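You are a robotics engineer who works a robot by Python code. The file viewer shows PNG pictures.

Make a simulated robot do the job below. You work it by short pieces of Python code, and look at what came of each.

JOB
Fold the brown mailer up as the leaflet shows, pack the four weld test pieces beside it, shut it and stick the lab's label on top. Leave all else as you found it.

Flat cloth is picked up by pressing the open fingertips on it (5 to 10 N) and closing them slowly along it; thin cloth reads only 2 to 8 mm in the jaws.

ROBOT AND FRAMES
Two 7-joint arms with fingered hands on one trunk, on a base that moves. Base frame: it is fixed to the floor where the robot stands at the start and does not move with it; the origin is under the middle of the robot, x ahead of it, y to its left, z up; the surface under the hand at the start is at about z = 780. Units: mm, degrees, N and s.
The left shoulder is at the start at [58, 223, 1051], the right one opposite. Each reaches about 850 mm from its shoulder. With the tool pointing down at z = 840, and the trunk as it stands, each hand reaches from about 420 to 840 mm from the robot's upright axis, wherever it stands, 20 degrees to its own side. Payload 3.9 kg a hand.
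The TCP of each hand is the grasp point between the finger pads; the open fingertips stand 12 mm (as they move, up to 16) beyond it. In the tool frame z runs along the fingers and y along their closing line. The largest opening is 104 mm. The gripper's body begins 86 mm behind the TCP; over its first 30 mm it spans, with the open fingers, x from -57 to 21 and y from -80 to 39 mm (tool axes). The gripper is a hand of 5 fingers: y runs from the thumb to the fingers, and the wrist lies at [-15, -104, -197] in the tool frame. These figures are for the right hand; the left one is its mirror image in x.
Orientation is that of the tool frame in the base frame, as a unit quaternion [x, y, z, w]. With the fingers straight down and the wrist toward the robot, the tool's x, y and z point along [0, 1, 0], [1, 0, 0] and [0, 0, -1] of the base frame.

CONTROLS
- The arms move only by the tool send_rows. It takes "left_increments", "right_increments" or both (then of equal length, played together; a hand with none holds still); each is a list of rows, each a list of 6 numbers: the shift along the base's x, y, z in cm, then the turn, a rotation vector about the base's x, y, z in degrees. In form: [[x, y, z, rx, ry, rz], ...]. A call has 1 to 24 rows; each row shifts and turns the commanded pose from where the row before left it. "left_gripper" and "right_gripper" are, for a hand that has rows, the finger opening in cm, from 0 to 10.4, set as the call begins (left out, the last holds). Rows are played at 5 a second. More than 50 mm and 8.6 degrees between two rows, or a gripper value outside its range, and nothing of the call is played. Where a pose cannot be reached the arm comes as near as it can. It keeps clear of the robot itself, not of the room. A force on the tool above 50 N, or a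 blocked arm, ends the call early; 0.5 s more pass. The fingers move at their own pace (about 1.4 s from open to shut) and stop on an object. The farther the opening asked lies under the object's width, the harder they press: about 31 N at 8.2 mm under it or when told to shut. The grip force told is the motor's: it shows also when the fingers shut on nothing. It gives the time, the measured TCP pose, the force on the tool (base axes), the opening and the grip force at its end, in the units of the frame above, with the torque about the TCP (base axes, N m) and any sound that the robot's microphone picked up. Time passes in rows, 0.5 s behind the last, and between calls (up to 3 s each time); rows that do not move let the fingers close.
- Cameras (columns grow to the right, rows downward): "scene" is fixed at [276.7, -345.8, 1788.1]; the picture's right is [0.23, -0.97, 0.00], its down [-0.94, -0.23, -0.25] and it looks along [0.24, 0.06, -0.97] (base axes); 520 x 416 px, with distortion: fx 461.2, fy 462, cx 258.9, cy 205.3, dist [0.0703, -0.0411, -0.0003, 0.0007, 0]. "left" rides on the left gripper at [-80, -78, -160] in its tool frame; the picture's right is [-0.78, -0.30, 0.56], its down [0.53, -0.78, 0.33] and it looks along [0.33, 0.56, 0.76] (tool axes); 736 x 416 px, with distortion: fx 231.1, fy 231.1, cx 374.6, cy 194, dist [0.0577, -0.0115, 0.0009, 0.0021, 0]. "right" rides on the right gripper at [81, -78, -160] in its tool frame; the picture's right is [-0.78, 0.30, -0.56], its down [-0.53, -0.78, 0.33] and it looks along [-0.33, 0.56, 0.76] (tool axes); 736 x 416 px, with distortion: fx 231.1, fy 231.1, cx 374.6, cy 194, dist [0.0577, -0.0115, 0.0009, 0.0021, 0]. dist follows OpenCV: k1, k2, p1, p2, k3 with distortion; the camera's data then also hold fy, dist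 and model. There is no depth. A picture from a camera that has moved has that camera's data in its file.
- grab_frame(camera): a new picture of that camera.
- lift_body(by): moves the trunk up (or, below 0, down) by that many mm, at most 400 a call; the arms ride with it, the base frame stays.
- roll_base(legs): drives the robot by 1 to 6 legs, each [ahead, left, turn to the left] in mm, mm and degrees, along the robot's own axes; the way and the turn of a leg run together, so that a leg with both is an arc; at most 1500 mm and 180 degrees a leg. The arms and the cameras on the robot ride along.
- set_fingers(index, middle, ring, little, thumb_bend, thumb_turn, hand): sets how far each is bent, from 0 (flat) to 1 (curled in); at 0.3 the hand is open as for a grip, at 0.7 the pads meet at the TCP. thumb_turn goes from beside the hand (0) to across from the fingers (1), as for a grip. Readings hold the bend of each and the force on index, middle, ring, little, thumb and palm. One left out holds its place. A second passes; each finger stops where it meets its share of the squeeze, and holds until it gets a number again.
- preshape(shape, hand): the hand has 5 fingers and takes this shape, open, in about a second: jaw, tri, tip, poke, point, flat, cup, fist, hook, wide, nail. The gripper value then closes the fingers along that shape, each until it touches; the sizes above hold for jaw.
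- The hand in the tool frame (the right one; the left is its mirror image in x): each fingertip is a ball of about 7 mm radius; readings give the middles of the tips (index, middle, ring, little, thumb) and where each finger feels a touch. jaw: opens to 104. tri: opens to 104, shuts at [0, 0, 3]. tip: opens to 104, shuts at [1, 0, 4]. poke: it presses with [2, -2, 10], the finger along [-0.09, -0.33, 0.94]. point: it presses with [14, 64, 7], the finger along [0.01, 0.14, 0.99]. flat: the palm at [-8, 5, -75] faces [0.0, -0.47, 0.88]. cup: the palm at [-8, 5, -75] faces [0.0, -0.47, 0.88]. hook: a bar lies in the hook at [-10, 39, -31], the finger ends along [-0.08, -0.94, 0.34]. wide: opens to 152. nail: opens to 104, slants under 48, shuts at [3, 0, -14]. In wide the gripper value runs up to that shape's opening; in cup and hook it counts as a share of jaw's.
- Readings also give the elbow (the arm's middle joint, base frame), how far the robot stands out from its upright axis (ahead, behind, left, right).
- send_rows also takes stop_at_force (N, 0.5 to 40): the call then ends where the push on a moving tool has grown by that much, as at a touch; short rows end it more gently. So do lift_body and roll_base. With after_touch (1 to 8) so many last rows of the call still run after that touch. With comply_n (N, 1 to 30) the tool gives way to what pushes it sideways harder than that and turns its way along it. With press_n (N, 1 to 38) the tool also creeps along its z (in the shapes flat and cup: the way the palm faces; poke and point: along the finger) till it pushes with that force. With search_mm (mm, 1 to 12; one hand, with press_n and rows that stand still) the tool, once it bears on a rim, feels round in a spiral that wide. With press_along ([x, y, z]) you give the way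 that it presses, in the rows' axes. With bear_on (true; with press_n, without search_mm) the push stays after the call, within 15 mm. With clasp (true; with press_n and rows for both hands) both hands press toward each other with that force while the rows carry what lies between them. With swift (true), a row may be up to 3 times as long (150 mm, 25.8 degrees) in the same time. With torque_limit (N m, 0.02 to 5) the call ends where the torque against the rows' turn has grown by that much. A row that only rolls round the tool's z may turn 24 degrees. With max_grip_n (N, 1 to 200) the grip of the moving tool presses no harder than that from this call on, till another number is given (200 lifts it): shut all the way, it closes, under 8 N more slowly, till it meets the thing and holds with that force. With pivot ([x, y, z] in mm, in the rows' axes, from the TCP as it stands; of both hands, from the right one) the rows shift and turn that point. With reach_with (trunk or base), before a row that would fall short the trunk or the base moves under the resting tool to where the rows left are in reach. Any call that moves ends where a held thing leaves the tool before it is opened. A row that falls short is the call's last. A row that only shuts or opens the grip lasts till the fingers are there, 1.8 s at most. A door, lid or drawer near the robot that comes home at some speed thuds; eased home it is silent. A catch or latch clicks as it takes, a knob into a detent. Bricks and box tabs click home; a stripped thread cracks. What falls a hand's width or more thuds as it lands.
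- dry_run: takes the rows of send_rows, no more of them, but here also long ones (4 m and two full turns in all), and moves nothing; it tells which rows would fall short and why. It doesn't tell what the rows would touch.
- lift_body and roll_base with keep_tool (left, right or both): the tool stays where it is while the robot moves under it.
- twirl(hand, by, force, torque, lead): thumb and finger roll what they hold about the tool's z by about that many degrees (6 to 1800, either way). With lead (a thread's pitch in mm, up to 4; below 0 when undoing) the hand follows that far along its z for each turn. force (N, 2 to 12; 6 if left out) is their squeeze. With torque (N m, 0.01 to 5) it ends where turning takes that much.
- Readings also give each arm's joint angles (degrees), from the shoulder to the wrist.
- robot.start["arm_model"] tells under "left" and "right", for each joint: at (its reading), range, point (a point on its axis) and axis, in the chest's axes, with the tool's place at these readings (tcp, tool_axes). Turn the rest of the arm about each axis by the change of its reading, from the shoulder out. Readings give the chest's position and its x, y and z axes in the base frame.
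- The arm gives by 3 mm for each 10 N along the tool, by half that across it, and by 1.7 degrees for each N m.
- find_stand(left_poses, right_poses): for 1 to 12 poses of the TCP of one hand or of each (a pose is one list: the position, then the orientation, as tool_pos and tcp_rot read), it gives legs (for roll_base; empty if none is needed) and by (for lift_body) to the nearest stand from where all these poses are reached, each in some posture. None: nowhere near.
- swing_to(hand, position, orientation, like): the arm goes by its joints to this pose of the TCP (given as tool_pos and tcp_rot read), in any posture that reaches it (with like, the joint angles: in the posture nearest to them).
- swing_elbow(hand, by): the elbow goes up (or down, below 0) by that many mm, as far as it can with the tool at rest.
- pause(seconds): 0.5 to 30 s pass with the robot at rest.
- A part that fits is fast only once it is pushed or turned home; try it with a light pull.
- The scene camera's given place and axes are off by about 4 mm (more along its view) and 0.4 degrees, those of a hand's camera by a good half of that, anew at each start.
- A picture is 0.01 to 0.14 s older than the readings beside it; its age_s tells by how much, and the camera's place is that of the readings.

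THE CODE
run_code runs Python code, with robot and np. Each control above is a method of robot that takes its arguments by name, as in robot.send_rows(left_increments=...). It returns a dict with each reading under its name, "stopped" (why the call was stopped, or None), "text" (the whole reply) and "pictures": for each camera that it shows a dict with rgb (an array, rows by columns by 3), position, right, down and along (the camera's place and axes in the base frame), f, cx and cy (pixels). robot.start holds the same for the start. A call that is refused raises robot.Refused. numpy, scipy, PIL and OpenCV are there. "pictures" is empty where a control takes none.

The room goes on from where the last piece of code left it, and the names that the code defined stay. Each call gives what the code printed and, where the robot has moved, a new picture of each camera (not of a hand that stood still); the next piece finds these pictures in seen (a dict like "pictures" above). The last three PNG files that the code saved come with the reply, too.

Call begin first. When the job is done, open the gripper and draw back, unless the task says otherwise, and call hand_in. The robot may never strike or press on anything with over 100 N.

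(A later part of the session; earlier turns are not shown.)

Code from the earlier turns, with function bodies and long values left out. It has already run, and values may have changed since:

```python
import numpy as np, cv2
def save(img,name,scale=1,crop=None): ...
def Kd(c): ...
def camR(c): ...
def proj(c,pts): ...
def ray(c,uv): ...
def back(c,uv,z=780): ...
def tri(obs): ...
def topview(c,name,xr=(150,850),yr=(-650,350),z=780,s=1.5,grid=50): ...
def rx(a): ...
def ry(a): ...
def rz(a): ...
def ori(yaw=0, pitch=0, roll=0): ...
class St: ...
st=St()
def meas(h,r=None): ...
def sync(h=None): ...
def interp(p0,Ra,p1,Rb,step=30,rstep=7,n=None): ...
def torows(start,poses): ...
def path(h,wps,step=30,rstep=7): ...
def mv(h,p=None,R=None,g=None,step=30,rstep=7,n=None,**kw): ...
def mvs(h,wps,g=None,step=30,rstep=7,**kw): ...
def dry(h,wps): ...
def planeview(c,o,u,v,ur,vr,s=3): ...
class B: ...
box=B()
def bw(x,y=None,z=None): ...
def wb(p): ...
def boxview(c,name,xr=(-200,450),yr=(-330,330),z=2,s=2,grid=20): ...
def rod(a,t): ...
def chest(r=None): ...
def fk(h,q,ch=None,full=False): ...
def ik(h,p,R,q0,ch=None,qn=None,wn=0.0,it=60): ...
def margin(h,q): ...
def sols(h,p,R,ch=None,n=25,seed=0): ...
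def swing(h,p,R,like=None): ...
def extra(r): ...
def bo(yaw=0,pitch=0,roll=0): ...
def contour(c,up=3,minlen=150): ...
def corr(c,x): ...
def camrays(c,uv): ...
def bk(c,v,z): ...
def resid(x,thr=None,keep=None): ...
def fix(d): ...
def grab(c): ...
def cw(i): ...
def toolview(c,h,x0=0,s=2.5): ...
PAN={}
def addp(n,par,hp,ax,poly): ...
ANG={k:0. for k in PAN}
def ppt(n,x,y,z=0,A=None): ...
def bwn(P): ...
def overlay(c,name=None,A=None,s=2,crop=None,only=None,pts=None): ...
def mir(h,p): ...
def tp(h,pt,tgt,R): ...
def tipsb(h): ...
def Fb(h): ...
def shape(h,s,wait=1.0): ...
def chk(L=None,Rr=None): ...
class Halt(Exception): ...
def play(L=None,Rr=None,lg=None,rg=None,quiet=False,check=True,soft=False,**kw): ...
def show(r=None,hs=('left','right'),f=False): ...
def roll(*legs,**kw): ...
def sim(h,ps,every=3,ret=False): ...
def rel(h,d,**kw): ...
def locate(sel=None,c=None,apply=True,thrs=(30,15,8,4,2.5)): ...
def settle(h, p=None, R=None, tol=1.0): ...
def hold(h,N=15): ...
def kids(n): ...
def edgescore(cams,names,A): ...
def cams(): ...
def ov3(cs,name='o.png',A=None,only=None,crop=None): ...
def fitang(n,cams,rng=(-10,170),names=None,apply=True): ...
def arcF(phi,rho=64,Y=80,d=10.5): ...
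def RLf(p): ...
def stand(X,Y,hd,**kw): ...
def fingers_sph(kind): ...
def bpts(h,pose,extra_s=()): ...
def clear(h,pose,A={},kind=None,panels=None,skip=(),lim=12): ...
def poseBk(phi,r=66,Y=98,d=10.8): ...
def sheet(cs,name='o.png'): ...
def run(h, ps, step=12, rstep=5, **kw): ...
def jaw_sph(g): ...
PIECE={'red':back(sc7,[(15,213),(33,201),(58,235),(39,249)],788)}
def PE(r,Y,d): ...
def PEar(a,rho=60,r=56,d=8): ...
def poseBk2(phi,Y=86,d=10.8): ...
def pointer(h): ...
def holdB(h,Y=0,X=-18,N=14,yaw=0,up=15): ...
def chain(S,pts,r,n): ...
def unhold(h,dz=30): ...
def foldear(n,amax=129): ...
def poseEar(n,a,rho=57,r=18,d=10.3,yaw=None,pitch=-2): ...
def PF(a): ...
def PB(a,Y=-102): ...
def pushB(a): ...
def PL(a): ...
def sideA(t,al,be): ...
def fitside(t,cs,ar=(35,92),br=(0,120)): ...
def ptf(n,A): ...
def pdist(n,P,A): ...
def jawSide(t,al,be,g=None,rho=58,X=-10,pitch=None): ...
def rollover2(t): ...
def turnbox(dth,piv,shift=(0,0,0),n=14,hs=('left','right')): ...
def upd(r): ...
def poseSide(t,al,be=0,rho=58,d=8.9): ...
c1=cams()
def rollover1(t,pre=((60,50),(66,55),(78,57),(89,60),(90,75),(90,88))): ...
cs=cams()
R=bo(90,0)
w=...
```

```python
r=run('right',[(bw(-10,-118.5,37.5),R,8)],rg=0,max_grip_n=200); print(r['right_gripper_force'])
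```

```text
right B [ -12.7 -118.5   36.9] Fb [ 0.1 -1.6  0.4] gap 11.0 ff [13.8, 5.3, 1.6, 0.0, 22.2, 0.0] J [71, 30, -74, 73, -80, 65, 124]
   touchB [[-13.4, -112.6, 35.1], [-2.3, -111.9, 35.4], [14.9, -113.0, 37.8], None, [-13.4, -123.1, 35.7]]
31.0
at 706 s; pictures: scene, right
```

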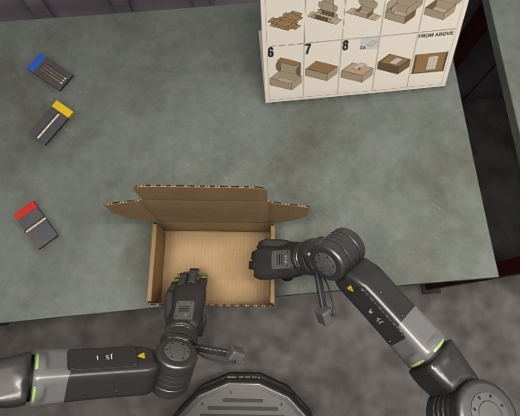

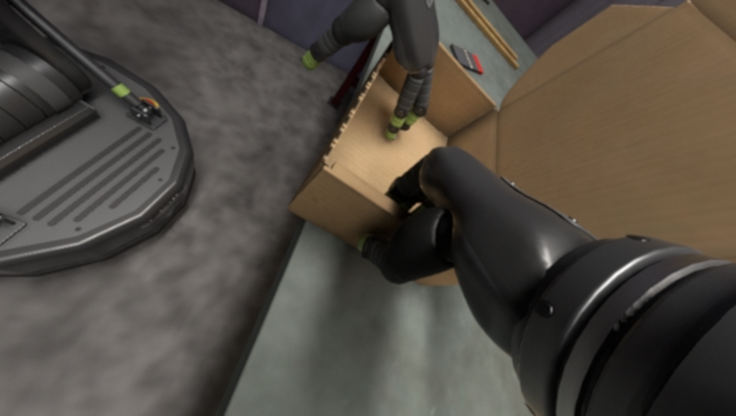

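```python
print([l for l in r['text'].split('\n') if not l.startswith(('left','right'))])
r=upd(robot.pause(seconds=2)); extra(r); show(hs=('right',),f=True)
cs=cams(); save(cs[2]['rgb'],'l.png',4,(380,0,640,170)); save(cs[0]['rgb'],'s.png',7,(230,210,300,315))
```

```text
['clock: 705.8', 'trunk travel left (down, up): [-256.0, 135.0]', 'robot x, y, heading: [-163.8, -377.9, 12.3]', 'stands out: [596.0, 391.0, 422.0, 445.0]', 'chest position: [-171.5, -382.0, 1140.3]', 'chest axes: [[0.974, 0.2161, -0.0679], [-0.2165, 0.9763, 0.0005], [0.0664, 0.0142, 0.9977]]']
right B [ -11.5 -117.1   37.8] Fb [ 0.7 -1.7  0.2] gap 6.9 ff [13.4, 8.1, 2.1, 0.9, 25.9, 0.1] J [72, 30, -74, 73, -80, 65, 124]
   tipsB [[-17.9, -108.3, 35.2], [0.6, -108.2, 35.1], [15.8, -107.2, 38.6], [32.5, -107.0, 49.5], [-11.5, -126.3, 36.4]] elb [-236. -406.  249.]
   touchB [[-18.4, -112.3, 35.4], [0.7, -111.5, 35.8], [15.3, -111.6, 38.3], [31.6, -111.8, 50.1], [-11.6, -121.9, 35.5]]
at 710 s; pictures: scene, right, l.png, s.png
```

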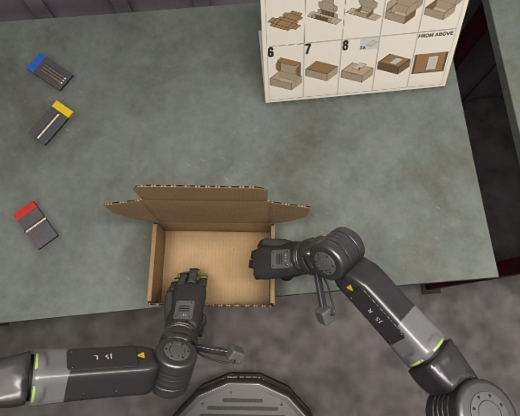

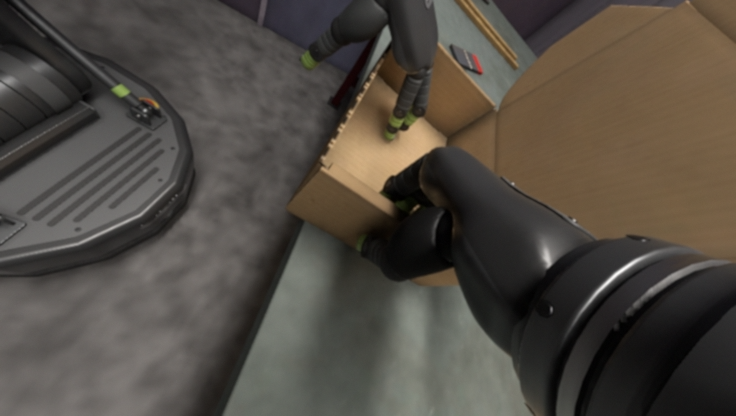

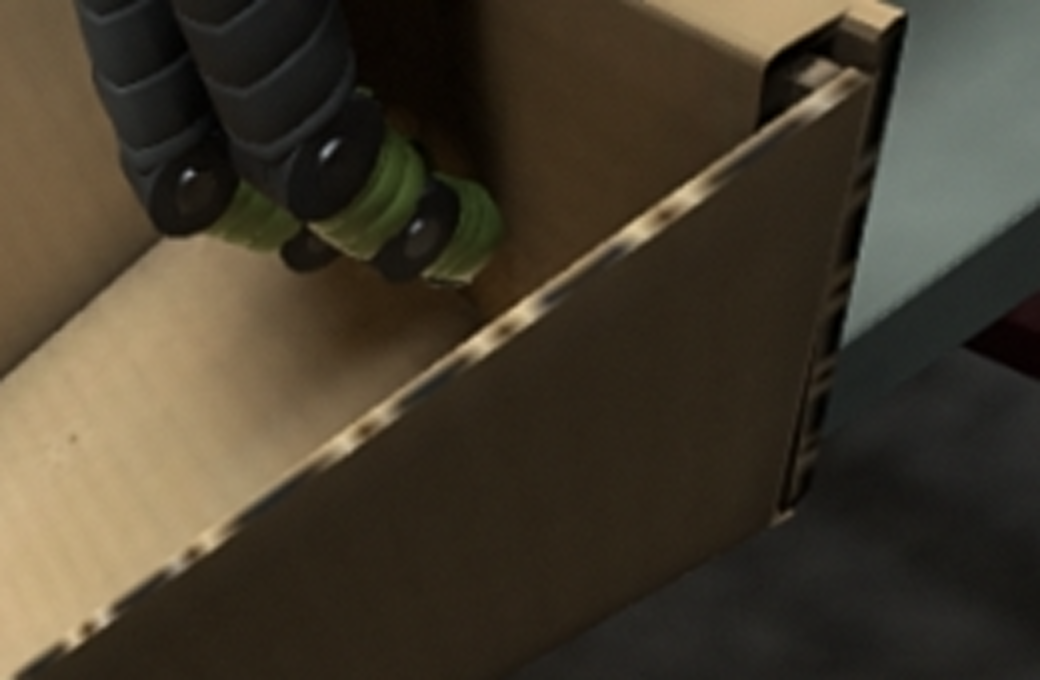

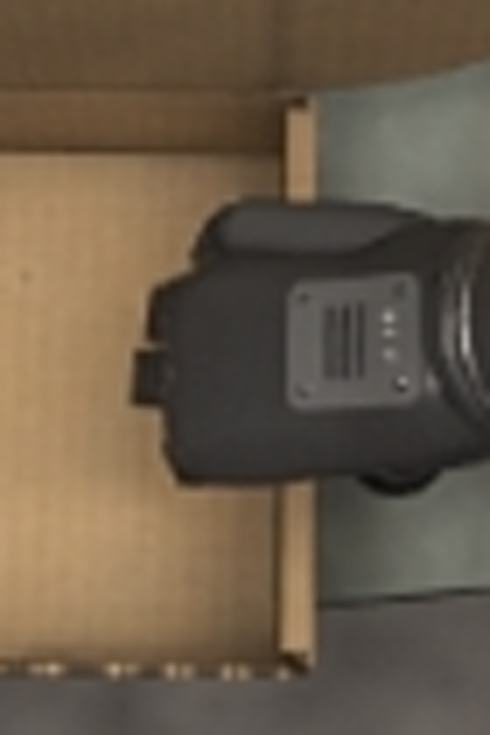

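```python
show()
r=run('right',[(bw(-10,-118.5,37),bo(90,0),6)],rg=45)
print(st.r['text'][-1500:])
cs=cams(); sheet(cs)
```

```text
left B [-79.4  31.8  14.1] Fb [-2.8  1.5 14.6] gap 96.9 ff [0.0, 14.6, 0.0, 0.0, 0.0, 0.0] J [95, 26, -120, 112, 39, -68, 106]
   touchB [None, [-16.6, 41.1, 3.2], None, None, None]
right B [ -11.5 -117.1   37.8] Fb [ 0.7 -1.7  0.2] gap 6.9 ff [13.4, 8.1, 2.1, 0.9, 25.9, 0.1] J [72, 30, -74, 73, -80, 65, 124]
   touchB [[-18.4, -112.3, 35.4], [0.7, -111.5, 35.8], [15.3, -111.6, 38.3], [31.6, -111.8, 50.1], [-11.6, -121.9, 35.5]]
  | heard: click, click
right B [ -14.  -117.9   38.6] Fb [-1.   0.4 -0.1] gap 44.7 ff [0.0, 0.0, 0.1, 0.1, 0.0, 0.1] J [72, 30, -74, 74, -80, 65, 125]
SOUND heard click, click
  off cmd right [-4.1 -0.2  1.6] 0.2
clock: 715.2
left_tool_pos: [274.7, -209.6, 793.7]
left_tcp_rot: [0.625, 0.781, 0.002, -0.001]
left_force: [-1.9, 1.5, 15.8]
left_still pressing with: 16
left_ft_torque: [0.33, -0.91, 0.07]
left_finger_gap: 96.9
left_gripper_force: 0.0
left_shape: jaw
left_bend: [0.3, 0.3, 0.3, 0.31, 0.34, 0.97]
left_finger forces: [0.0, 16.0, 0.0, 0.0, 0.0, 0.1]
left_fingertips: [[-6.2, 58.5, 3.3], [10.4, 59.1, 3.8], [27.5, 59.0, 0.2], [43.4, 55.7, -18.8], [-0.5, -60.3, 1.1]]
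left_touch: [-, [8.9, 62.3, 11.2], -, -, -]
left_joint angles: [95.2, 25.8, -120.1, 112.0, 38.5, -67.6, 106.4]
left_elbow: [84.5, 35.6, 1135.1]
right_tool_pos: [370.2, -341.8, 818.6]
right_tcp_rot: [-0.105, 0.994, 0.001, 0.001]
right_force: [-1.1, 0.2, -0.1]
right_ft_torque: [0.0, 0.01, 0.01]
right_finger_gap: 44.7
right_gripper_force: 0.1
right_shape: jaw
right_bend: [0.53, 0.53, 0.53, 0.53, 0.53, 1.0]
right_finger forces: [0.0, 0.0, 0.1, 0.1, 0.0, 0.1]
right_fingertips: [[6.0, 28.6, 3.7], [-10.8, 28.8, 4.4], [-26.7, 30.0, -0.5], [-42.2, 30.9, -12.1], [-1.1, -29.8, 3.2]]
right_joint angles: [71.5, 29.9, -74.3, 73.7, -80.1, 64.8, 124.7]
right_elbow: [212.5, -674.5, 1031.9]
right joints allow a turn about the tool's z of: [30.0, -80.0]
trunk travel left (down, up): [-256.0, 135.0]
robot x, y, heading: [-163.8, -377.9, 12.3]
stands out: [594.0, 391.0, 423.0, 446.0]
chest position: [-171.8, -381.8, 1140.4]
chest axes: [[0.974, 0.216, -0.0676], [-0.2165, 0.9763, 0.0003], [0.0661, 0.0144, 0.9977]]
heard: click, click
at 715 s; pictures: scene, right, o.png
```

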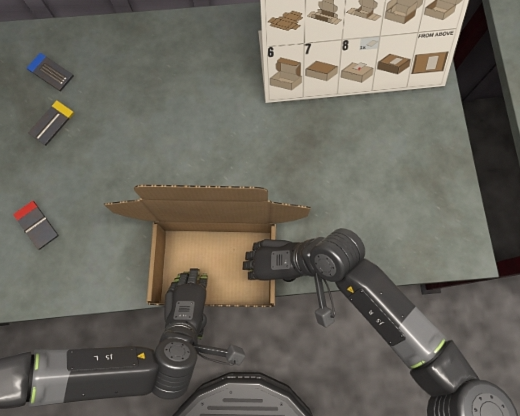

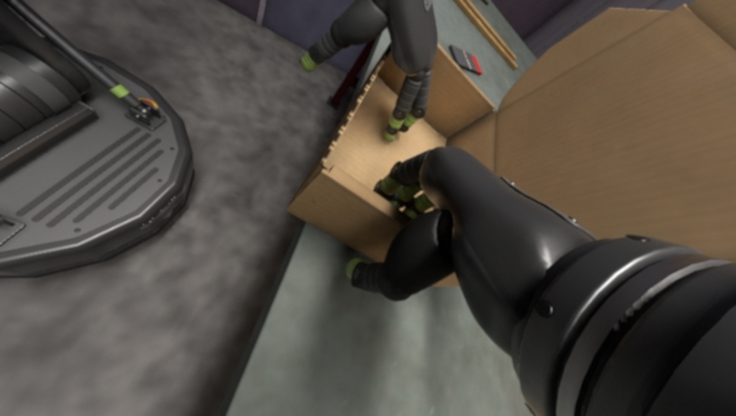

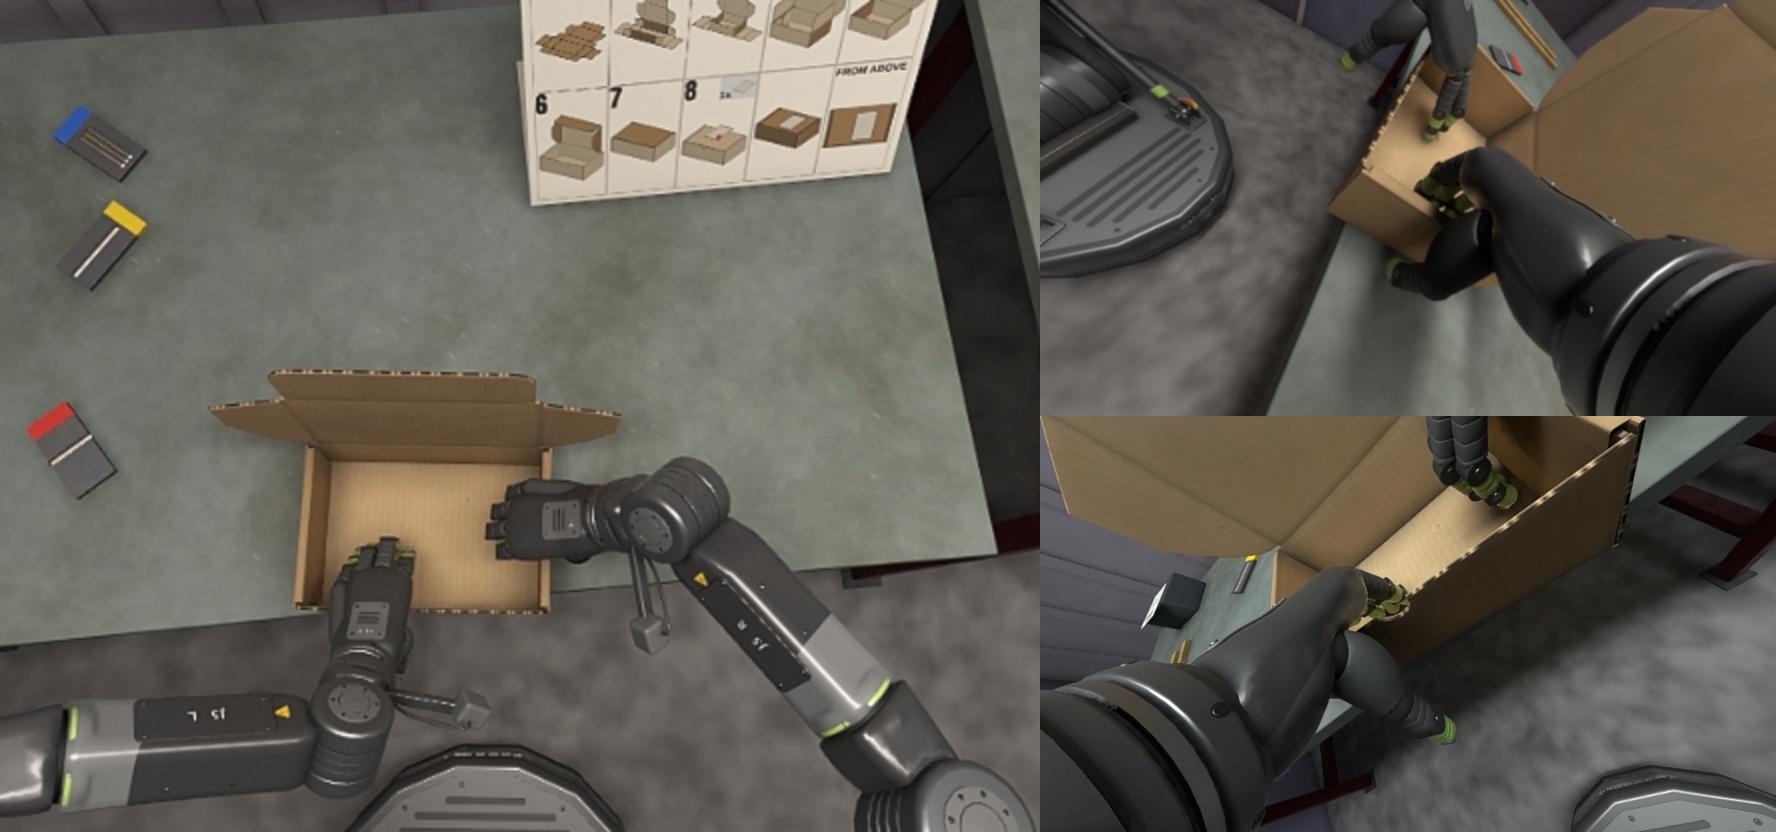

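```python
ANG.update(sideA('R',90,180))
r=run('right',[(bw(-12,-118.5,135),bo(90,0))],step=20)
cs=cams(); 
save(cs[2]['rgb'],'a.png',2.5,(350,0,736,250))
save(cs[0]['rgb'],'b.png',4,(80,160,340,330))
import inspect
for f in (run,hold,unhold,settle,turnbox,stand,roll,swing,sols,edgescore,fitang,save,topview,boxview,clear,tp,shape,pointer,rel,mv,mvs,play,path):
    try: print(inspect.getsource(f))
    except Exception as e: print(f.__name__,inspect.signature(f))
```

```text
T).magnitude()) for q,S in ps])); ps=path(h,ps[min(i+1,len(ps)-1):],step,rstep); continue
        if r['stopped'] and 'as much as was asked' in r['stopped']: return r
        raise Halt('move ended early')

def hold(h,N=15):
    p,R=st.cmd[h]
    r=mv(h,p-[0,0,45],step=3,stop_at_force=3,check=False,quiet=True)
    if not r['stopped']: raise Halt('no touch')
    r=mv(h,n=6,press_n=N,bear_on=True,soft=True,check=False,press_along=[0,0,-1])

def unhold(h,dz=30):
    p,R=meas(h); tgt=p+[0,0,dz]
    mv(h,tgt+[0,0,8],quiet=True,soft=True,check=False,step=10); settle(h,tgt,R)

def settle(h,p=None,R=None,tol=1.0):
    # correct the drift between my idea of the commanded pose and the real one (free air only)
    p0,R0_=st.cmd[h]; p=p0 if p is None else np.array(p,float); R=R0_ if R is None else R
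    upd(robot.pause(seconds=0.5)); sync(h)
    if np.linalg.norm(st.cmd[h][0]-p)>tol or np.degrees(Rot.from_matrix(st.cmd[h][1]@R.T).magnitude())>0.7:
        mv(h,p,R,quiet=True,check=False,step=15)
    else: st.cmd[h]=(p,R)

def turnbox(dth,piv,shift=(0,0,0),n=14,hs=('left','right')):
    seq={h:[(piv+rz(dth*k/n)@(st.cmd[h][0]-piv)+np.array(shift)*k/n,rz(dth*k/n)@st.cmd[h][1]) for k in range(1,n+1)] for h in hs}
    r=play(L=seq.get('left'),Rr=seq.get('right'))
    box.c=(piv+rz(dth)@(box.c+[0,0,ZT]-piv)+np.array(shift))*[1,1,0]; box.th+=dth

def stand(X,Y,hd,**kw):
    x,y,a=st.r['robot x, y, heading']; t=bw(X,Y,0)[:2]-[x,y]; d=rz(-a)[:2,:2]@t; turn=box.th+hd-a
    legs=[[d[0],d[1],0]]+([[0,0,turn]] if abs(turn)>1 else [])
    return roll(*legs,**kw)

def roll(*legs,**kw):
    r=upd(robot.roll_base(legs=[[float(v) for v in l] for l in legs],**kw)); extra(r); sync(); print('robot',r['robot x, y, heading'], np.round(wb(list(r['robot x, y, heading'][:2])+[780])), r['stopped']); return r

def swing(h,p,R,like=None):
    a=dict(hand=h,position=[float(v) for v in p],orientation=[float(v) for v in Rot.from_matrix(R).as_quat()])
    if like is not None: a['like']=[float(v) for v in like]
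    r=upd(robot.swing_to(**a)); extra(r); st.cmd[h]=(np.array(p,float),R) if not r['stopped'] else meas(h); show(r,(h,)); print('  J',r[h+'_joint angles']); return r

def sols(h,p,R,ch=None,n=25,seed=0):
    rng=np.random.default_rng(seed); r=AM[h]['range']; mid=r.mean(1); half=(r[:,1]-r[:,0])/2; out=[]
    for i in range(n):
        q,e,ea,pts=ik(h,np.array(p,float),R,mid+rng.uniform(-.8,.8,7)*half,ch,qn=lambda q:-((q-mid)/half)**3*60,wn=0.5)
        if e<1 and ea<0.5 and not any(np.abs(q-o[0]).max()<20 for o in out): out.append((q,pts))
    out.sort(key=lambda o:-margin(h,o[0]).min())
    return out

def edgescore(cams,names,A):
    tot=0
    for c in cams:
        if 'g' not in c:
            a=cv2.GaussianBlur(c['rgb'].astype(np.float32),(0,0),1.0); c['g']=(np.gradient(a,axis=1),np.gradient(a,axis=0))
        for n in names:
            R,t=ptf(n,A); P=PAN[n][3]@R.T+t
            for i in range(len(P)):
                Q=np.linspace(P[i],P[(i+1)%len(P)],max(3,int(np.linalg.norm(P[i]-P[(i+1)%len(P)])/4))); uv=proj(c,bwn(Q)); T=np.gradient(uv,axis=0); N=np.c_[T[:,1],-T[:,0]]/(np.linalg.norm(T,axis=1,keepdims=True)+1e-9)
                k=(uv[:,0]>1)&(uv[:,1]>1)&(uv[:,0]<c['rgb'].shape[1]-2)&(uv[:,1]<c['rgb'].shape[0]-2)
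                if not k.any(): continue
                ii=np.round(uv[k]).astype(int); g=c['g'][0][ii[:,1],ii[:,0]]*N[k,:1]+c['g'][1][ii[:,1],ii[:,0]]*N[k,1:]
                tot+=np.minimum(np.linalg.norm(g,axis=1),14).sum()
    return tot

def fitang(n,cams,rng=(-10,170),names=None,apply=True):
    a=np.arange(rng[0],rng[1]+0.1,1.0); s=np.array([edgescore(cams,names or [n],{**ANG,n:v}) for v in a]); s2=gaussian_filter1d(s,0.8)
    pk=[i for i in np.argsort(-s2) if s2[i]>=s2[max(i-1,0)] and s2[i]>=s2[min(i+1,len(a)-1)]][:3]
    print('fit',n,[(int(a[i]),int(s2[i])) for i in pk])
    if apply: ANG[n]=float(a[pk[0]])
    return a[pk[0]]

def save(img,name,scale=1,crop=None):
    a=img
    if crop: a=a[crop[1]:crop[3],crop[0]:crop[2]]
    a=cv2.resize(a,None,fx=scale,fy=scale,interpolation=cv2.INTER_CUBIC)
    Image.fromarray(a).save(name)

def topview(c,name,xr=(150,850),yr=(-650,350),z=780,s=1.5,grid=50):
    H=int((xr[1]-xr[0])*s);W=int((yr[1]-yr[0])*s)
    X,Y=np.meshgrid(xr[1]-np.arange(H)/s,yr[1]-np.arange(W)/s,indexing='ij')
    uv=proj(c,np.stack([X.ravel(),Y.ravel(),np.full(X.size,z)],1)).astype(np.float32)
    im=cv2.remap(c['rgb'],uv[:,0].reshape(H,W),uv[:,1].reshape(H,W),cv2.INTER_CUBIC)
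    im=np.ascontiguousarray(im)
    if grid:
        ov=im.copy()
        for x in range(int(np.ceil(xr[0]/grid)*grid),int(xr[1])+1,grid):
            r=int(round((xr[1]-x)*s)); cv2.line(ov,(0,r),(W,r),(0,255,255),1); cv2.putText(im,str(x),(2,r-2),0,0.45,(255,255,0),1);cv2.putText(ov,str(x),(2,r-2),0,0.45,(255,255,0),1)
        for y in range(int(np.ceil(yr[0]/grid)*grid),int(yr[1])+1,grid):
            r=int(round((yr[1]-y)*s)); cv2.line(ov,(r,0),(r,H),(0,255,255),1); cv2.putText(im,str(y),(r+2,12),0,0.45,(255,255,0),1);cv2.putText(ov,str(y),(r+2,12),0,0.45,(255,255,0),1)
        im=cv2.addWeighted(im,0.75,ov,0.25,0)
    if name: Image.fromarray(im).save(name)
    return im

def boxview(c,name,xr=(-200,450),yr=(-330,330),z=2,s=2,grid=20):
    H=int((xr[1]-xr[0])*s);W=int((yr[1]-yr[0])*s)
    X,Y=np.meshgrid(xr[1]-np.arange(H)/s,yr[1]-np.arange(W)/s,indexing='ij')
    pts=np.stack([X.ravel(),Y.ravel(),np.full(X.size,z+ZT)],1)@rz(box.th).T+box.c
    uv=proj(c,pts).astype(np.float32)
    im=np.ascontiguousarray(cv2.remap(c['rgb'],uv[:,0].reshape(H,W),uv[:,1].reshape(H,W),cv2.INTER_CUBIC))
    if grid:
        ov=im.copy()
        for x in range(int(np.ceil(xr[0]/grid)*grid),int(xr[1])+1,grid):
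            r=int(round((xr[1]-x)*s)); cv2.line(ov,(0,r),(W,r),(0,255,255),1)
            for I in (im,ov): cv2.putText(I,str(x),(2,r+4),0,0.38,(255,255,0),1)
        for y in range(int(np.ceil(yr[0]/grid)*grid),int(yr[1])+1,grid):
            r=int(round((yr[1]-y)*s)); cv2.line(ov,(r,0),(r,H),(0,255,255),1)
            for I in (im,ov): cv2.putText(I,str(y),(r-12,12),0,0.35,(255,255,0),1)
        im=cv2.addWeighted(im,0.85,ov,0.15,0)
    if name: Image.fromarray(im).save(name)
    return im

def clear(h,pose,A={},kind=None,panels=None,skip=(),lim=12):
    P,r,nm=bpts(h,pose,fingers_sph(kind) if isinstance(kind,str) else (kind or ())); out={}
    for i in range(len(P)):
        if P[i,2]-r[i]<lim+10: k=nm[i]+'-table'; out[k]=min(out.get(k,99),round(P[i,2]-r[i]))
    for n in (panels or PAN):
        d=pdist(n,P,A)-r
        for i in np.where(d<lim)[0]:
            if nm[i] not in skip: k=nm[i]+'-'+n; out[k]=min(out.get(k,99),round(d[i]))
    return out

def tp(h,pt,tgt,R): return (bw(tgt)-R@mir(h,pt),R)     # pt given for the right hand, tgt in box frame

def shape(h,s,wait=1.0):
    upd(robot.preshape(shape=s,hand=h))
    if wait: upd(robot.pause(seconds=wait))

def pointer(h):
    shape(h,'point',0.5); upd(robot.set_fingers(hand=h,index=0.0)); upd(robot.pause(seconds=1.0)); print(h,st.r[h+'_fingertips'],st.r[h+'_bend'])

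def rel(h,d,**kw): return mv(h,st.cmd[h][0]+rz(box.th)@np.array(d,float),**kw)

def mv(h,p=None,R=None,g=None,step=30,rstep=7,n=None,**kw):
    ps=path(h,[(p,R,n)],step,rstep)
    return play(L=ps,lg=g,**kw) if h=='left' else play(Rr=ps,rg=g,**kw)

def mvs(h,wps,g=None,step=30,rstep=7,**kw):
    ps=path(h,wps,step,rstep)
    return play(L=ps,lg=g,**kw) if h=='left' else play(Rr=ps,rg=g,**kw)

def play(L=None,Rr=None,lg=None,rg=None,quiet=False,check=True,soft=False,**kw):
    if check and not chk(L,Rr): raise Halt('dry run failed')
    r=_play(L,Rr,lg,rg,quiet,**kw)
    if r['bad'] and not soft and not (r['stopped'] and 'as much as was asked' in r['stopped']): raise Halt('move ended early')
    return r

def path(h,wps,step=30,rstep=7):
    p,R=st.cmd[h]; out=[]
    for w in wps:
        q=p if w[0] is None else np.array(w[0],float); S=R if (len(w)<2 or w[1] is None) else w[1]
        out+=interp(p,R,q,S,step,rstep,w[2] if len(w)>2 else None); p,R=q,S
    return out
at 719 s; pictures: scene, right, a.png, b.png
```

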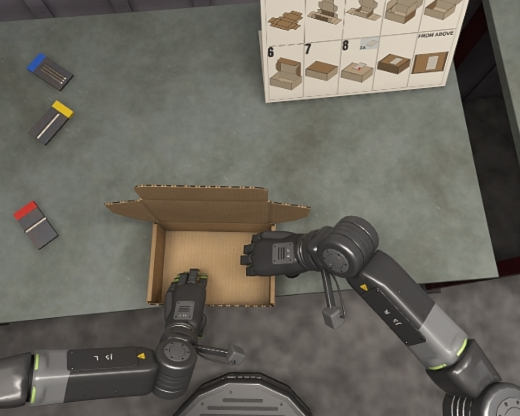

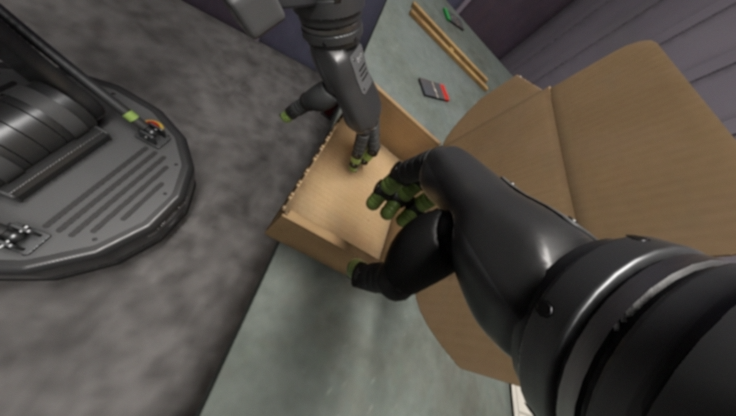

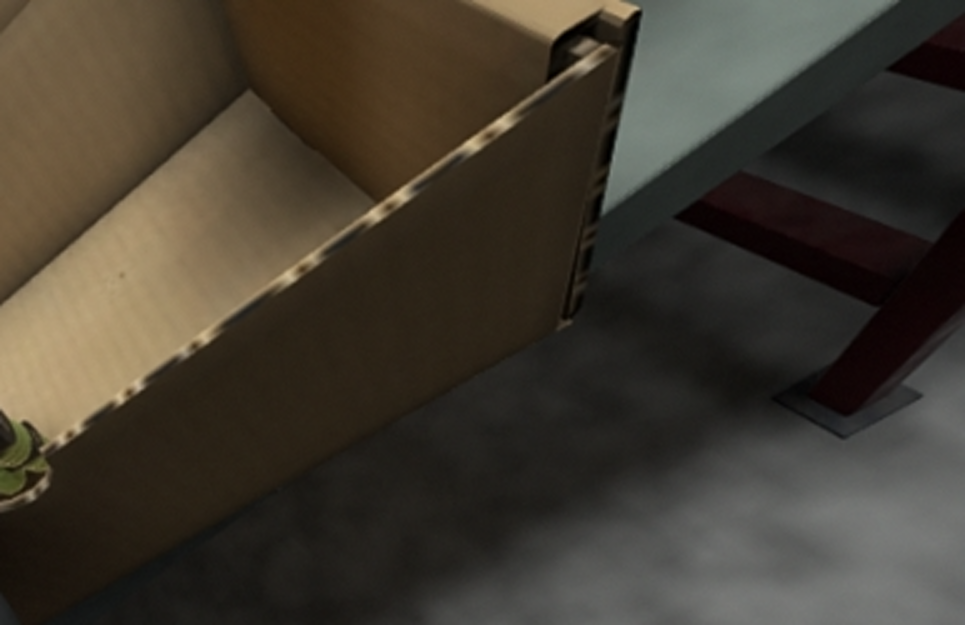

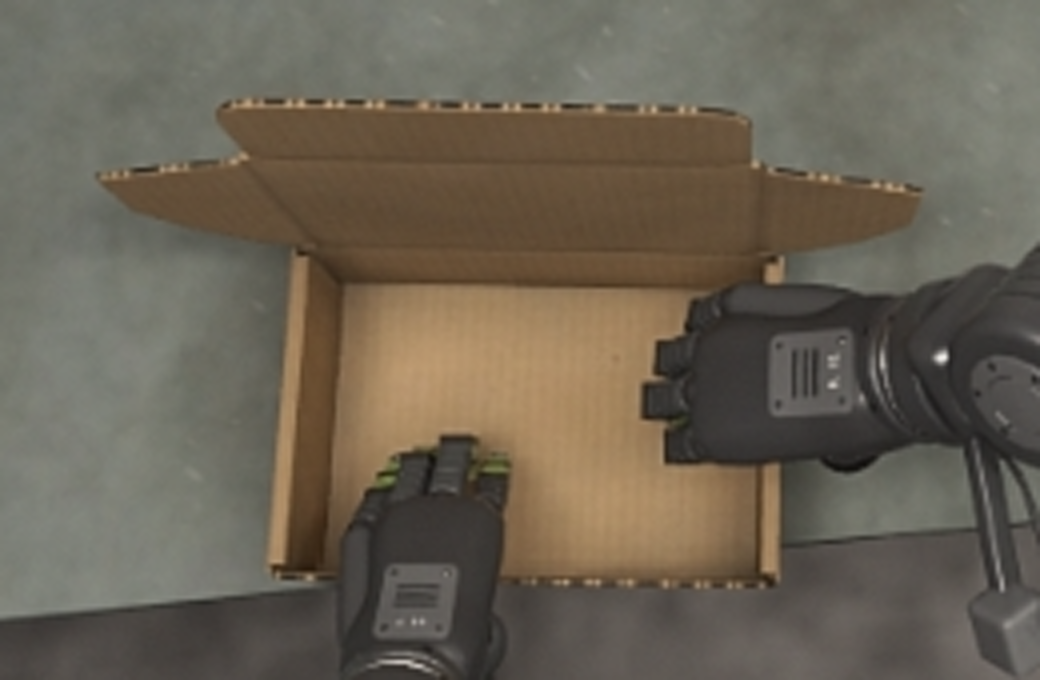

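```python
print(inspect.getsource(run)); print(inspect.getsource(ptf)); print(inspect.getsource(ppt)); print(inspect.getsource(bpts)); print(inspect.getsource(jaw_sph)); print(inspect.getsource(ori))
for n in ('Bk','lid','tuck','wL','wR','F'): print(n,PAN[n][0],PAN[n][1],PAN[n][2],np.round(PAN[n][3][:,:2],1).tolist())
print(ANG); print(PIECE)
r=run('right',[(bw(-40,-200,200),bo(60,0)),(bw(-100,-300,200),bo(20,0))],step=30)
unhold('left',30); show()
print(st.r['right_joint angles'])
```

```text
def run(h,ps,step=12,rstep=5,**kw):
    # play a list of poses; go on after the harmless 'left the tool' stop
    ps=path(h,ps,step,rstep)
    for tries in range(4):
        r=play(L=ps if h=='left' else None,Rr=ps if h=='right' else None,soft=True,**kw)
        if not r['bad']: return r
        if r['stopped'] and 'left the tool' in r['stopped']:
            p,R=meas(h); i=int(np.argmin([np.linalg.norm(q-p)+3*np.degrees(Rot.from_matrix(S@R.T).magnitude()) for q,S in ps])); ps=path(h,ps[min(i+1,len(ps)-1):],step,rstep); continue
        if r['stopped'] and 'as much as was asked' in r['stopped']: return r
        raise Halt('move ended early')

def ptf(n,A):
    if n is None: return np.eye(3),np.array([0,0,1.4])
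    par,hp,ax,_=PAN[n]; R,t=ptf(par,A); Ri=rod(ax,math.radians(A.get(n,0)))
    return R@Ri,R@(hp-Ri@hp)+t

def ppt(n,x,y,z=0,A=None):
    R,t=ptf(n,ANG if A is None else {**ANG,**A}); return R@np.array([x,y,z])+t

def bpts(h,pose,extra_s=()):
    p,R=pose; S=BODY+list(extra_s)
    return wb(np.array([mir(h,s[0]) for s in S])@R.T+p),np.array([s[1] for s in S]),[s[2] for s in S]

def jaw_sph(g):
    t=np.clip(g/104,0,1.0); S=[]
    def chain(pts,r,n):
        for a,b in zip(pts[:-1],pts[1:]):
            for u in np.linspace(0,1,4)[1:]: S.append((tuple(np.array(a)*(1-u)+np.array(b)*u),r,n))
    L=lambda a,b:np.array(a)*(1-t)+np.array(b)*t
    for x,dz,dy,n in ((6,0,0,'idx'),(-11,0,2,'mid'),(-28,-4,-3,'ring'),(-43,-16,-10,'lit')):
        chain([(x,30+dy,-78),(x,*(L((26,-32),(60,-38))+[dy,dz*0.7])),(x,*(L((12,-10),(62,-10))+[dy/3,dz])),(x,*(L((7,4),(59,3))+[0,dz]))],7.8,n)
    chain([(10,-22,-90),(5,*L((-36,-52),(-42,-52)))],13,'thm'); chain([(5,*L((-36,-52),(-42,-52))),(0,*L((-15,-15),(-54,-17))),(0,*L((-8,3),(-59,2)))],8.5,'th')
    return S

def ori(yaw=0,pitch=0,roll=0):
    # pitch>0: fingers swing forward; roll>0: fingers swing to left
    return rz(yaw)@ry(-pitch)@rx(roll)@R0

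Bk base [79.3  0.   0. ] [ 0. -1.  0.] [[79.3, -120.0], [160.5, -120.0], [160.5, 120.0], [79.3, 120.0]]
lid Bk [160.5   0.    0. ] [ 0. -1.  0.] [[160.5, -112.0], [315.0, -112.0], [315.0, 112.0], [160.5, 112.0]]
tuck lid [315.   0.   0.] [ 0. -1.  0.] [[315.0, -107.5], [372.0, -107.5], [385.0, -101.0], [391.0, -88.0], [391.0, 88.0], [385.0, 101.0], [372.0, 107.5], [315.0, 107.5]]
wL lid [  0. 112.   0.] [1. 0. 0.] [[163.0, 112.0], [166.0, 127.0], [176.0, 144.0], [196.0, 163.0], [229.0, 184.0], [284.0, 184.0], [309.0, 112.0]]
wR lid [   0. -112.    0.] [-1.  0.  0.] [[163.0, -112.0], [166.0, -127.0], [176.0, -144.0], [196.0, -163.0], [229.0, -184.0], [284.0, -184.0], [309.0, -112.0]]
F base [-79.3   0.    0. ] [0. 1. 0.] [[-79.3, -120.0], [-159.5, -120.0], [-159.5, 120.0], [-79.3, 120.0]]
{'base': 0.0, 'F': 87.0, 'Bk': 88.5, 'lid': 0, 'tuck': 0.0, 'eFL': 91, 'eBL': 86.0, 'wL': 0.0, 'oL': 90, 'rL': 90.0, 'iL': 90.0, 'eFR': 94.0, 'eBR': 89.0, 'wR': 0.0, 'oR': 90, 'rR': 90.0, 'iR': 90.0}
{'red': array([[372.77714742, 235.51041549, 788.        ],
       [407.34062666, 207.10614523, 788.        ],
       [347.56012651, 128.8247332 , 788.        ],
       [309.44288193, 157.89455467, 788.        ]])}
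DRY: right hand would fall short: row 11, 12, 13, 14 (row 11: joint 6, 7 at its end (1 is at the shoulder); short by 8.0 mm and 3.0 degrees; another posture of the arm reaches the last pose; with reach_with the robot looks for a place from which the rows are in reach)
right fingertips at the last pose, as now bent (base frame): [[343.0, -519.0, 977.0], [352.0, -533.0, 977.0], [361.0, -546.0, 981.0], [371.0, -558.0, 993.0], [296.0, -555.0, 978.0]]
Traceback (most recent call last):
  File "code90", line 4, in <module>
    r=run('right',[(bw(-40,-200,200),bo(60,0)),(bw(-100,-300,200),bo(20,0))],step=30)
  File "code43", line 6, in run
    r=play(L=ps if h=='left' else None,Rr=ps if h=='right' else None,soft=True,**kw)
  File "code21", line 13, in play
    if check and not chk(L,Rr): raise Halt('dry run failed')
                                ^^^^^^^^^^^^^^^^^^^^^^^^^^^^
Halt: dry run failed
at 721 s; pictures: scene
```

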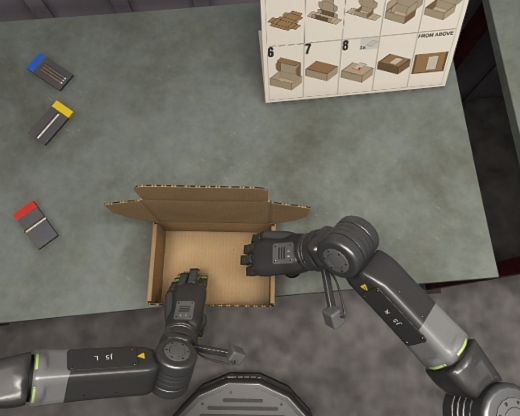

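```python
r=run('right',[(bw(-40,-200,200),bo(80,0)),(bw(-110,-340,220),bo(60,0))],step=30)
p,R=bw(-130,-400,230),bo(10,10)
for q,pts in sols('right',p,R): print(np.round(q),np.round(margin('right',q).min()))
print(st.r['right_joint angles'])
```

```text
right B [-114.1 -343.7  222.6] Fb [-0.  -0.5  0. ] gap 45.7 ff [0.1, 0.0, 0.0, 0.1, 0.0, 0.1] J [82, 76, -64, 108, -71, 71, 151]
  off cmd right [-3.2 -4.5  2.6] 0.3
[ -12.   80.   32.  129. -108.   66. -153.] 15.0
[  16.  117.  -19.  129. -102.   29. -140.] 15.0
[ -5.  78.  27. 129.  71. -69.  26.] 15.0
[  47.   99.  -37.  129. -104.   49. -147.] 15.0
[ 18. 114. -19. 129.  78. -31.  39.] 15.0
[ 39. 100. -31. 129.  76. -47.  33.] 15.0
[ 129.  -21.  113.  129.  -67.  -83. -119.] 2.0
[ -0. 145. -23. 129. 129.   5.   3.] 2.0
[  -0.  145.  -24.  129.  -58.   -5. -170.] 2.0
[81.7, 75.7, -64.4, 107.8, -71.2, 71.1, 151.0]
at 726 s; pictures: scene, right
```

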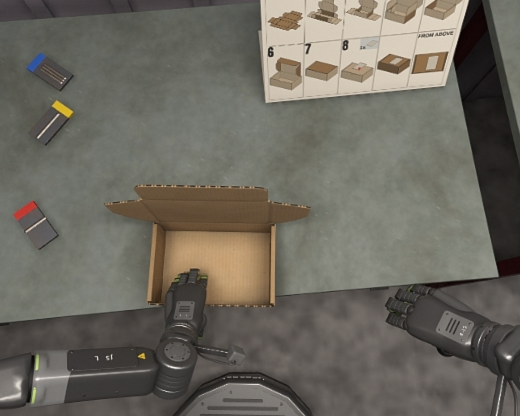

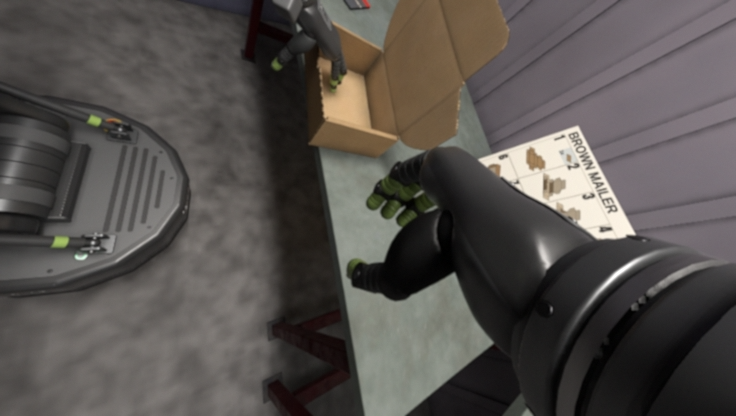

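```python
r=run('right',[(bw(-130,-440,240),bo(55,0))],step=30)
swing('right',bw(-120,-440,240),bo(5,15),like=[50,85,-40,120,76,-55,38])
unhold('left',32)
run('left',[(bw(-79.5,0,46),bo(0,0))],step=10); settle('left')
r=mv('left',n=9,g=0,max_grip_n=10)
show(); print(tipsb('left'))
```

```text
right B [-133.1 -441.4  239.6] Fb [-0.2 -1.   1. ] gap 45.7 ff [0.0, 0.0, 0.0, 0.1, 0.0, 0.0] J [80, 86, -62, 100, -65, 76, 140]
right B [-121.  -440.1  240.1] Fb [ 0.  -0.4 -0.2] gap 45.7 ff [0.0, 0.1, 0.1, 0.0, 0.0, 0.1] J [48, 105, -41, 127, 73, -39, 35]
  J [47.5, 105.1, -41.4, 126.9, 73.3, -39.2, 35.4]
  off cmd left [-0.9  0.  -9.1] 2.4
left B [-79.4   2.5  43. ] Fb [ 0.1  0.5 -0.5] gap 97.0 ff [0.0, 0.0, 0.0, 0.1, 0.0, 0.0] J [98, 22, -118, 113, 43, -70, 106]
left B [-82.2  -1.1  48.3] Fb [-0.2  0.1 -0.7] gap 1.4 ff [5.1, 1.1, 2.8, 0.0, 9.0, 0.0] J [99, 22, -117, 112, 45, -70, 106]
   touchB [[-80.8, -6.9, 43.1], [-81.8, 9.9, 45.1], [-82.4, 25.4, 47.4], None, [-86.0, -1.6, 45.8]]
left B [-82.2  -1.1  48.3] Fb [-0.2  0.1 -0.7] gap 1.4 ff [5.1, 1.1, 2.8, 0.0, 9.0, 0.0] J [99, 22, -117, 112, 45, -70, 106]
   touchB [[-80.8, -6.9, 43.1], [-81.8, 9.9, 45.1], [-82.4, 25.4, 47.4], None, [-86.0, -1.6, 45.8]]
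right B [-117.9 -440.5  239.1] Fb [-0.5  1.  -0.1] gap 45.7 ff [0.0, 0.0, 0.0, 0.0, 0.0, 0.1] J [47, 105, -41, 127, 73, -39, 36]
[[-76.5  -7.1  44.4]
 [-75.6   9.5  45.3]
 [-78.1  26.   47.5]
 [-74.6  40.8  60.1]
 [-90.   -1.3  45.1]]
at 745 s; pictures: scene, right, left
```

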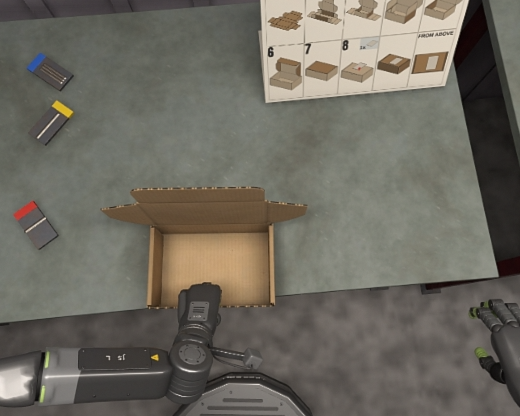

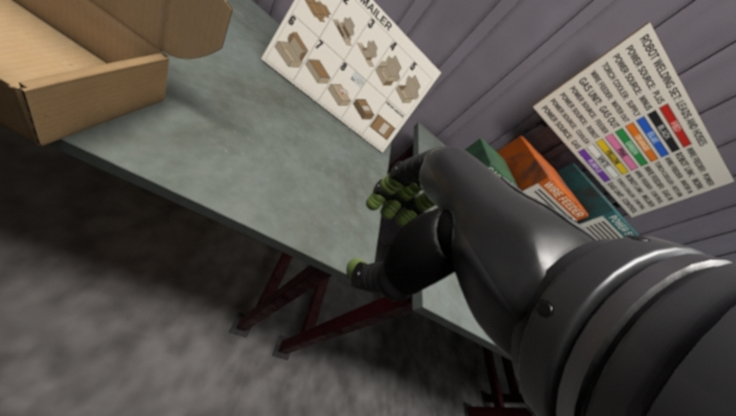

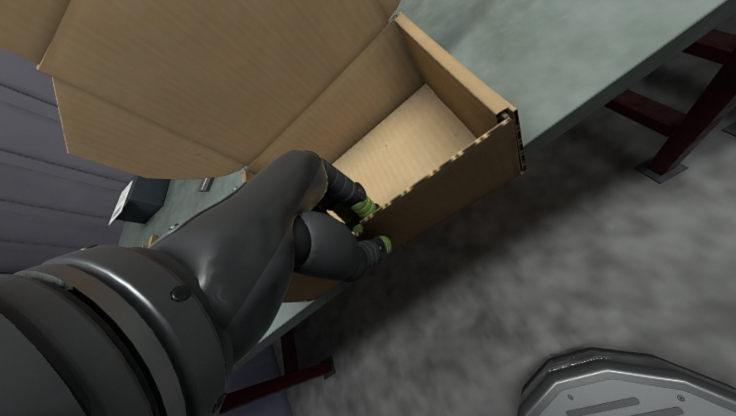

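```python
r=rel('left',(70,0,0),step=7,stop_at_force=6)
box.c=box.c+rz(box.th)@np.array([67,0,0])
r=mv('left',n=5,g=40)
r=run('left',[(st.cmd['left'][0]+[0,0,110],None)],step=15)
r=run('left',[(bw(-170,110,200),bo(0,10))],step=25)
cs=cams(); ov3(cs)
```

```text
left B [-12.5  -1.8  48.8] Fb [0.8 0.8 0.5] gap 1.0 ff [6.4, 0.8, 1.3, 0.0, 8.7, 0.0] J [98, 20, -116, 98, 50, -62, 95]
   touchB [[-11.1, -9.1, 43.8], [-12.1, 9.8, 45.8], [-13.8, 25.3, 49.1], None, [-14.9, -1.9, 46.1]]
  off cmd left [-2.5 -2.4  2.8] 0.3
left B [-79.7  -1.8  49. ] Fb [ 0.4 -0.5  0.3] gap 39.4 ff [0.1, 0.0, 0.1, 0.1, 0.0, 0.0] J [98, 20, -116, 98, 50, -62, 95]
  off cmd left [-2.7 -2.4  3. ] 0.2
left B [-79.8  -2.3 157.5] Fb [ 0.1 -0.5 -0.2] gap 39.4 ff [0.0, 0.1, 0.1, 0.1, 0.0, 0.0] J [111, 23, -110, 102, 64, -67, 87]
  off cmd left [-2.7 -2.9  1.5] 0.2
left B [-170.3  111.5  202.7] Fb [1.3 1.2 0.7] gap 39.4 ff [0.1, 0.0, 0.0, 0.0, 0.0, 0.0] J [120, 48, -113, 135, 52, -74, 94]
at 756 s; pictures: scene, left, o.png
```

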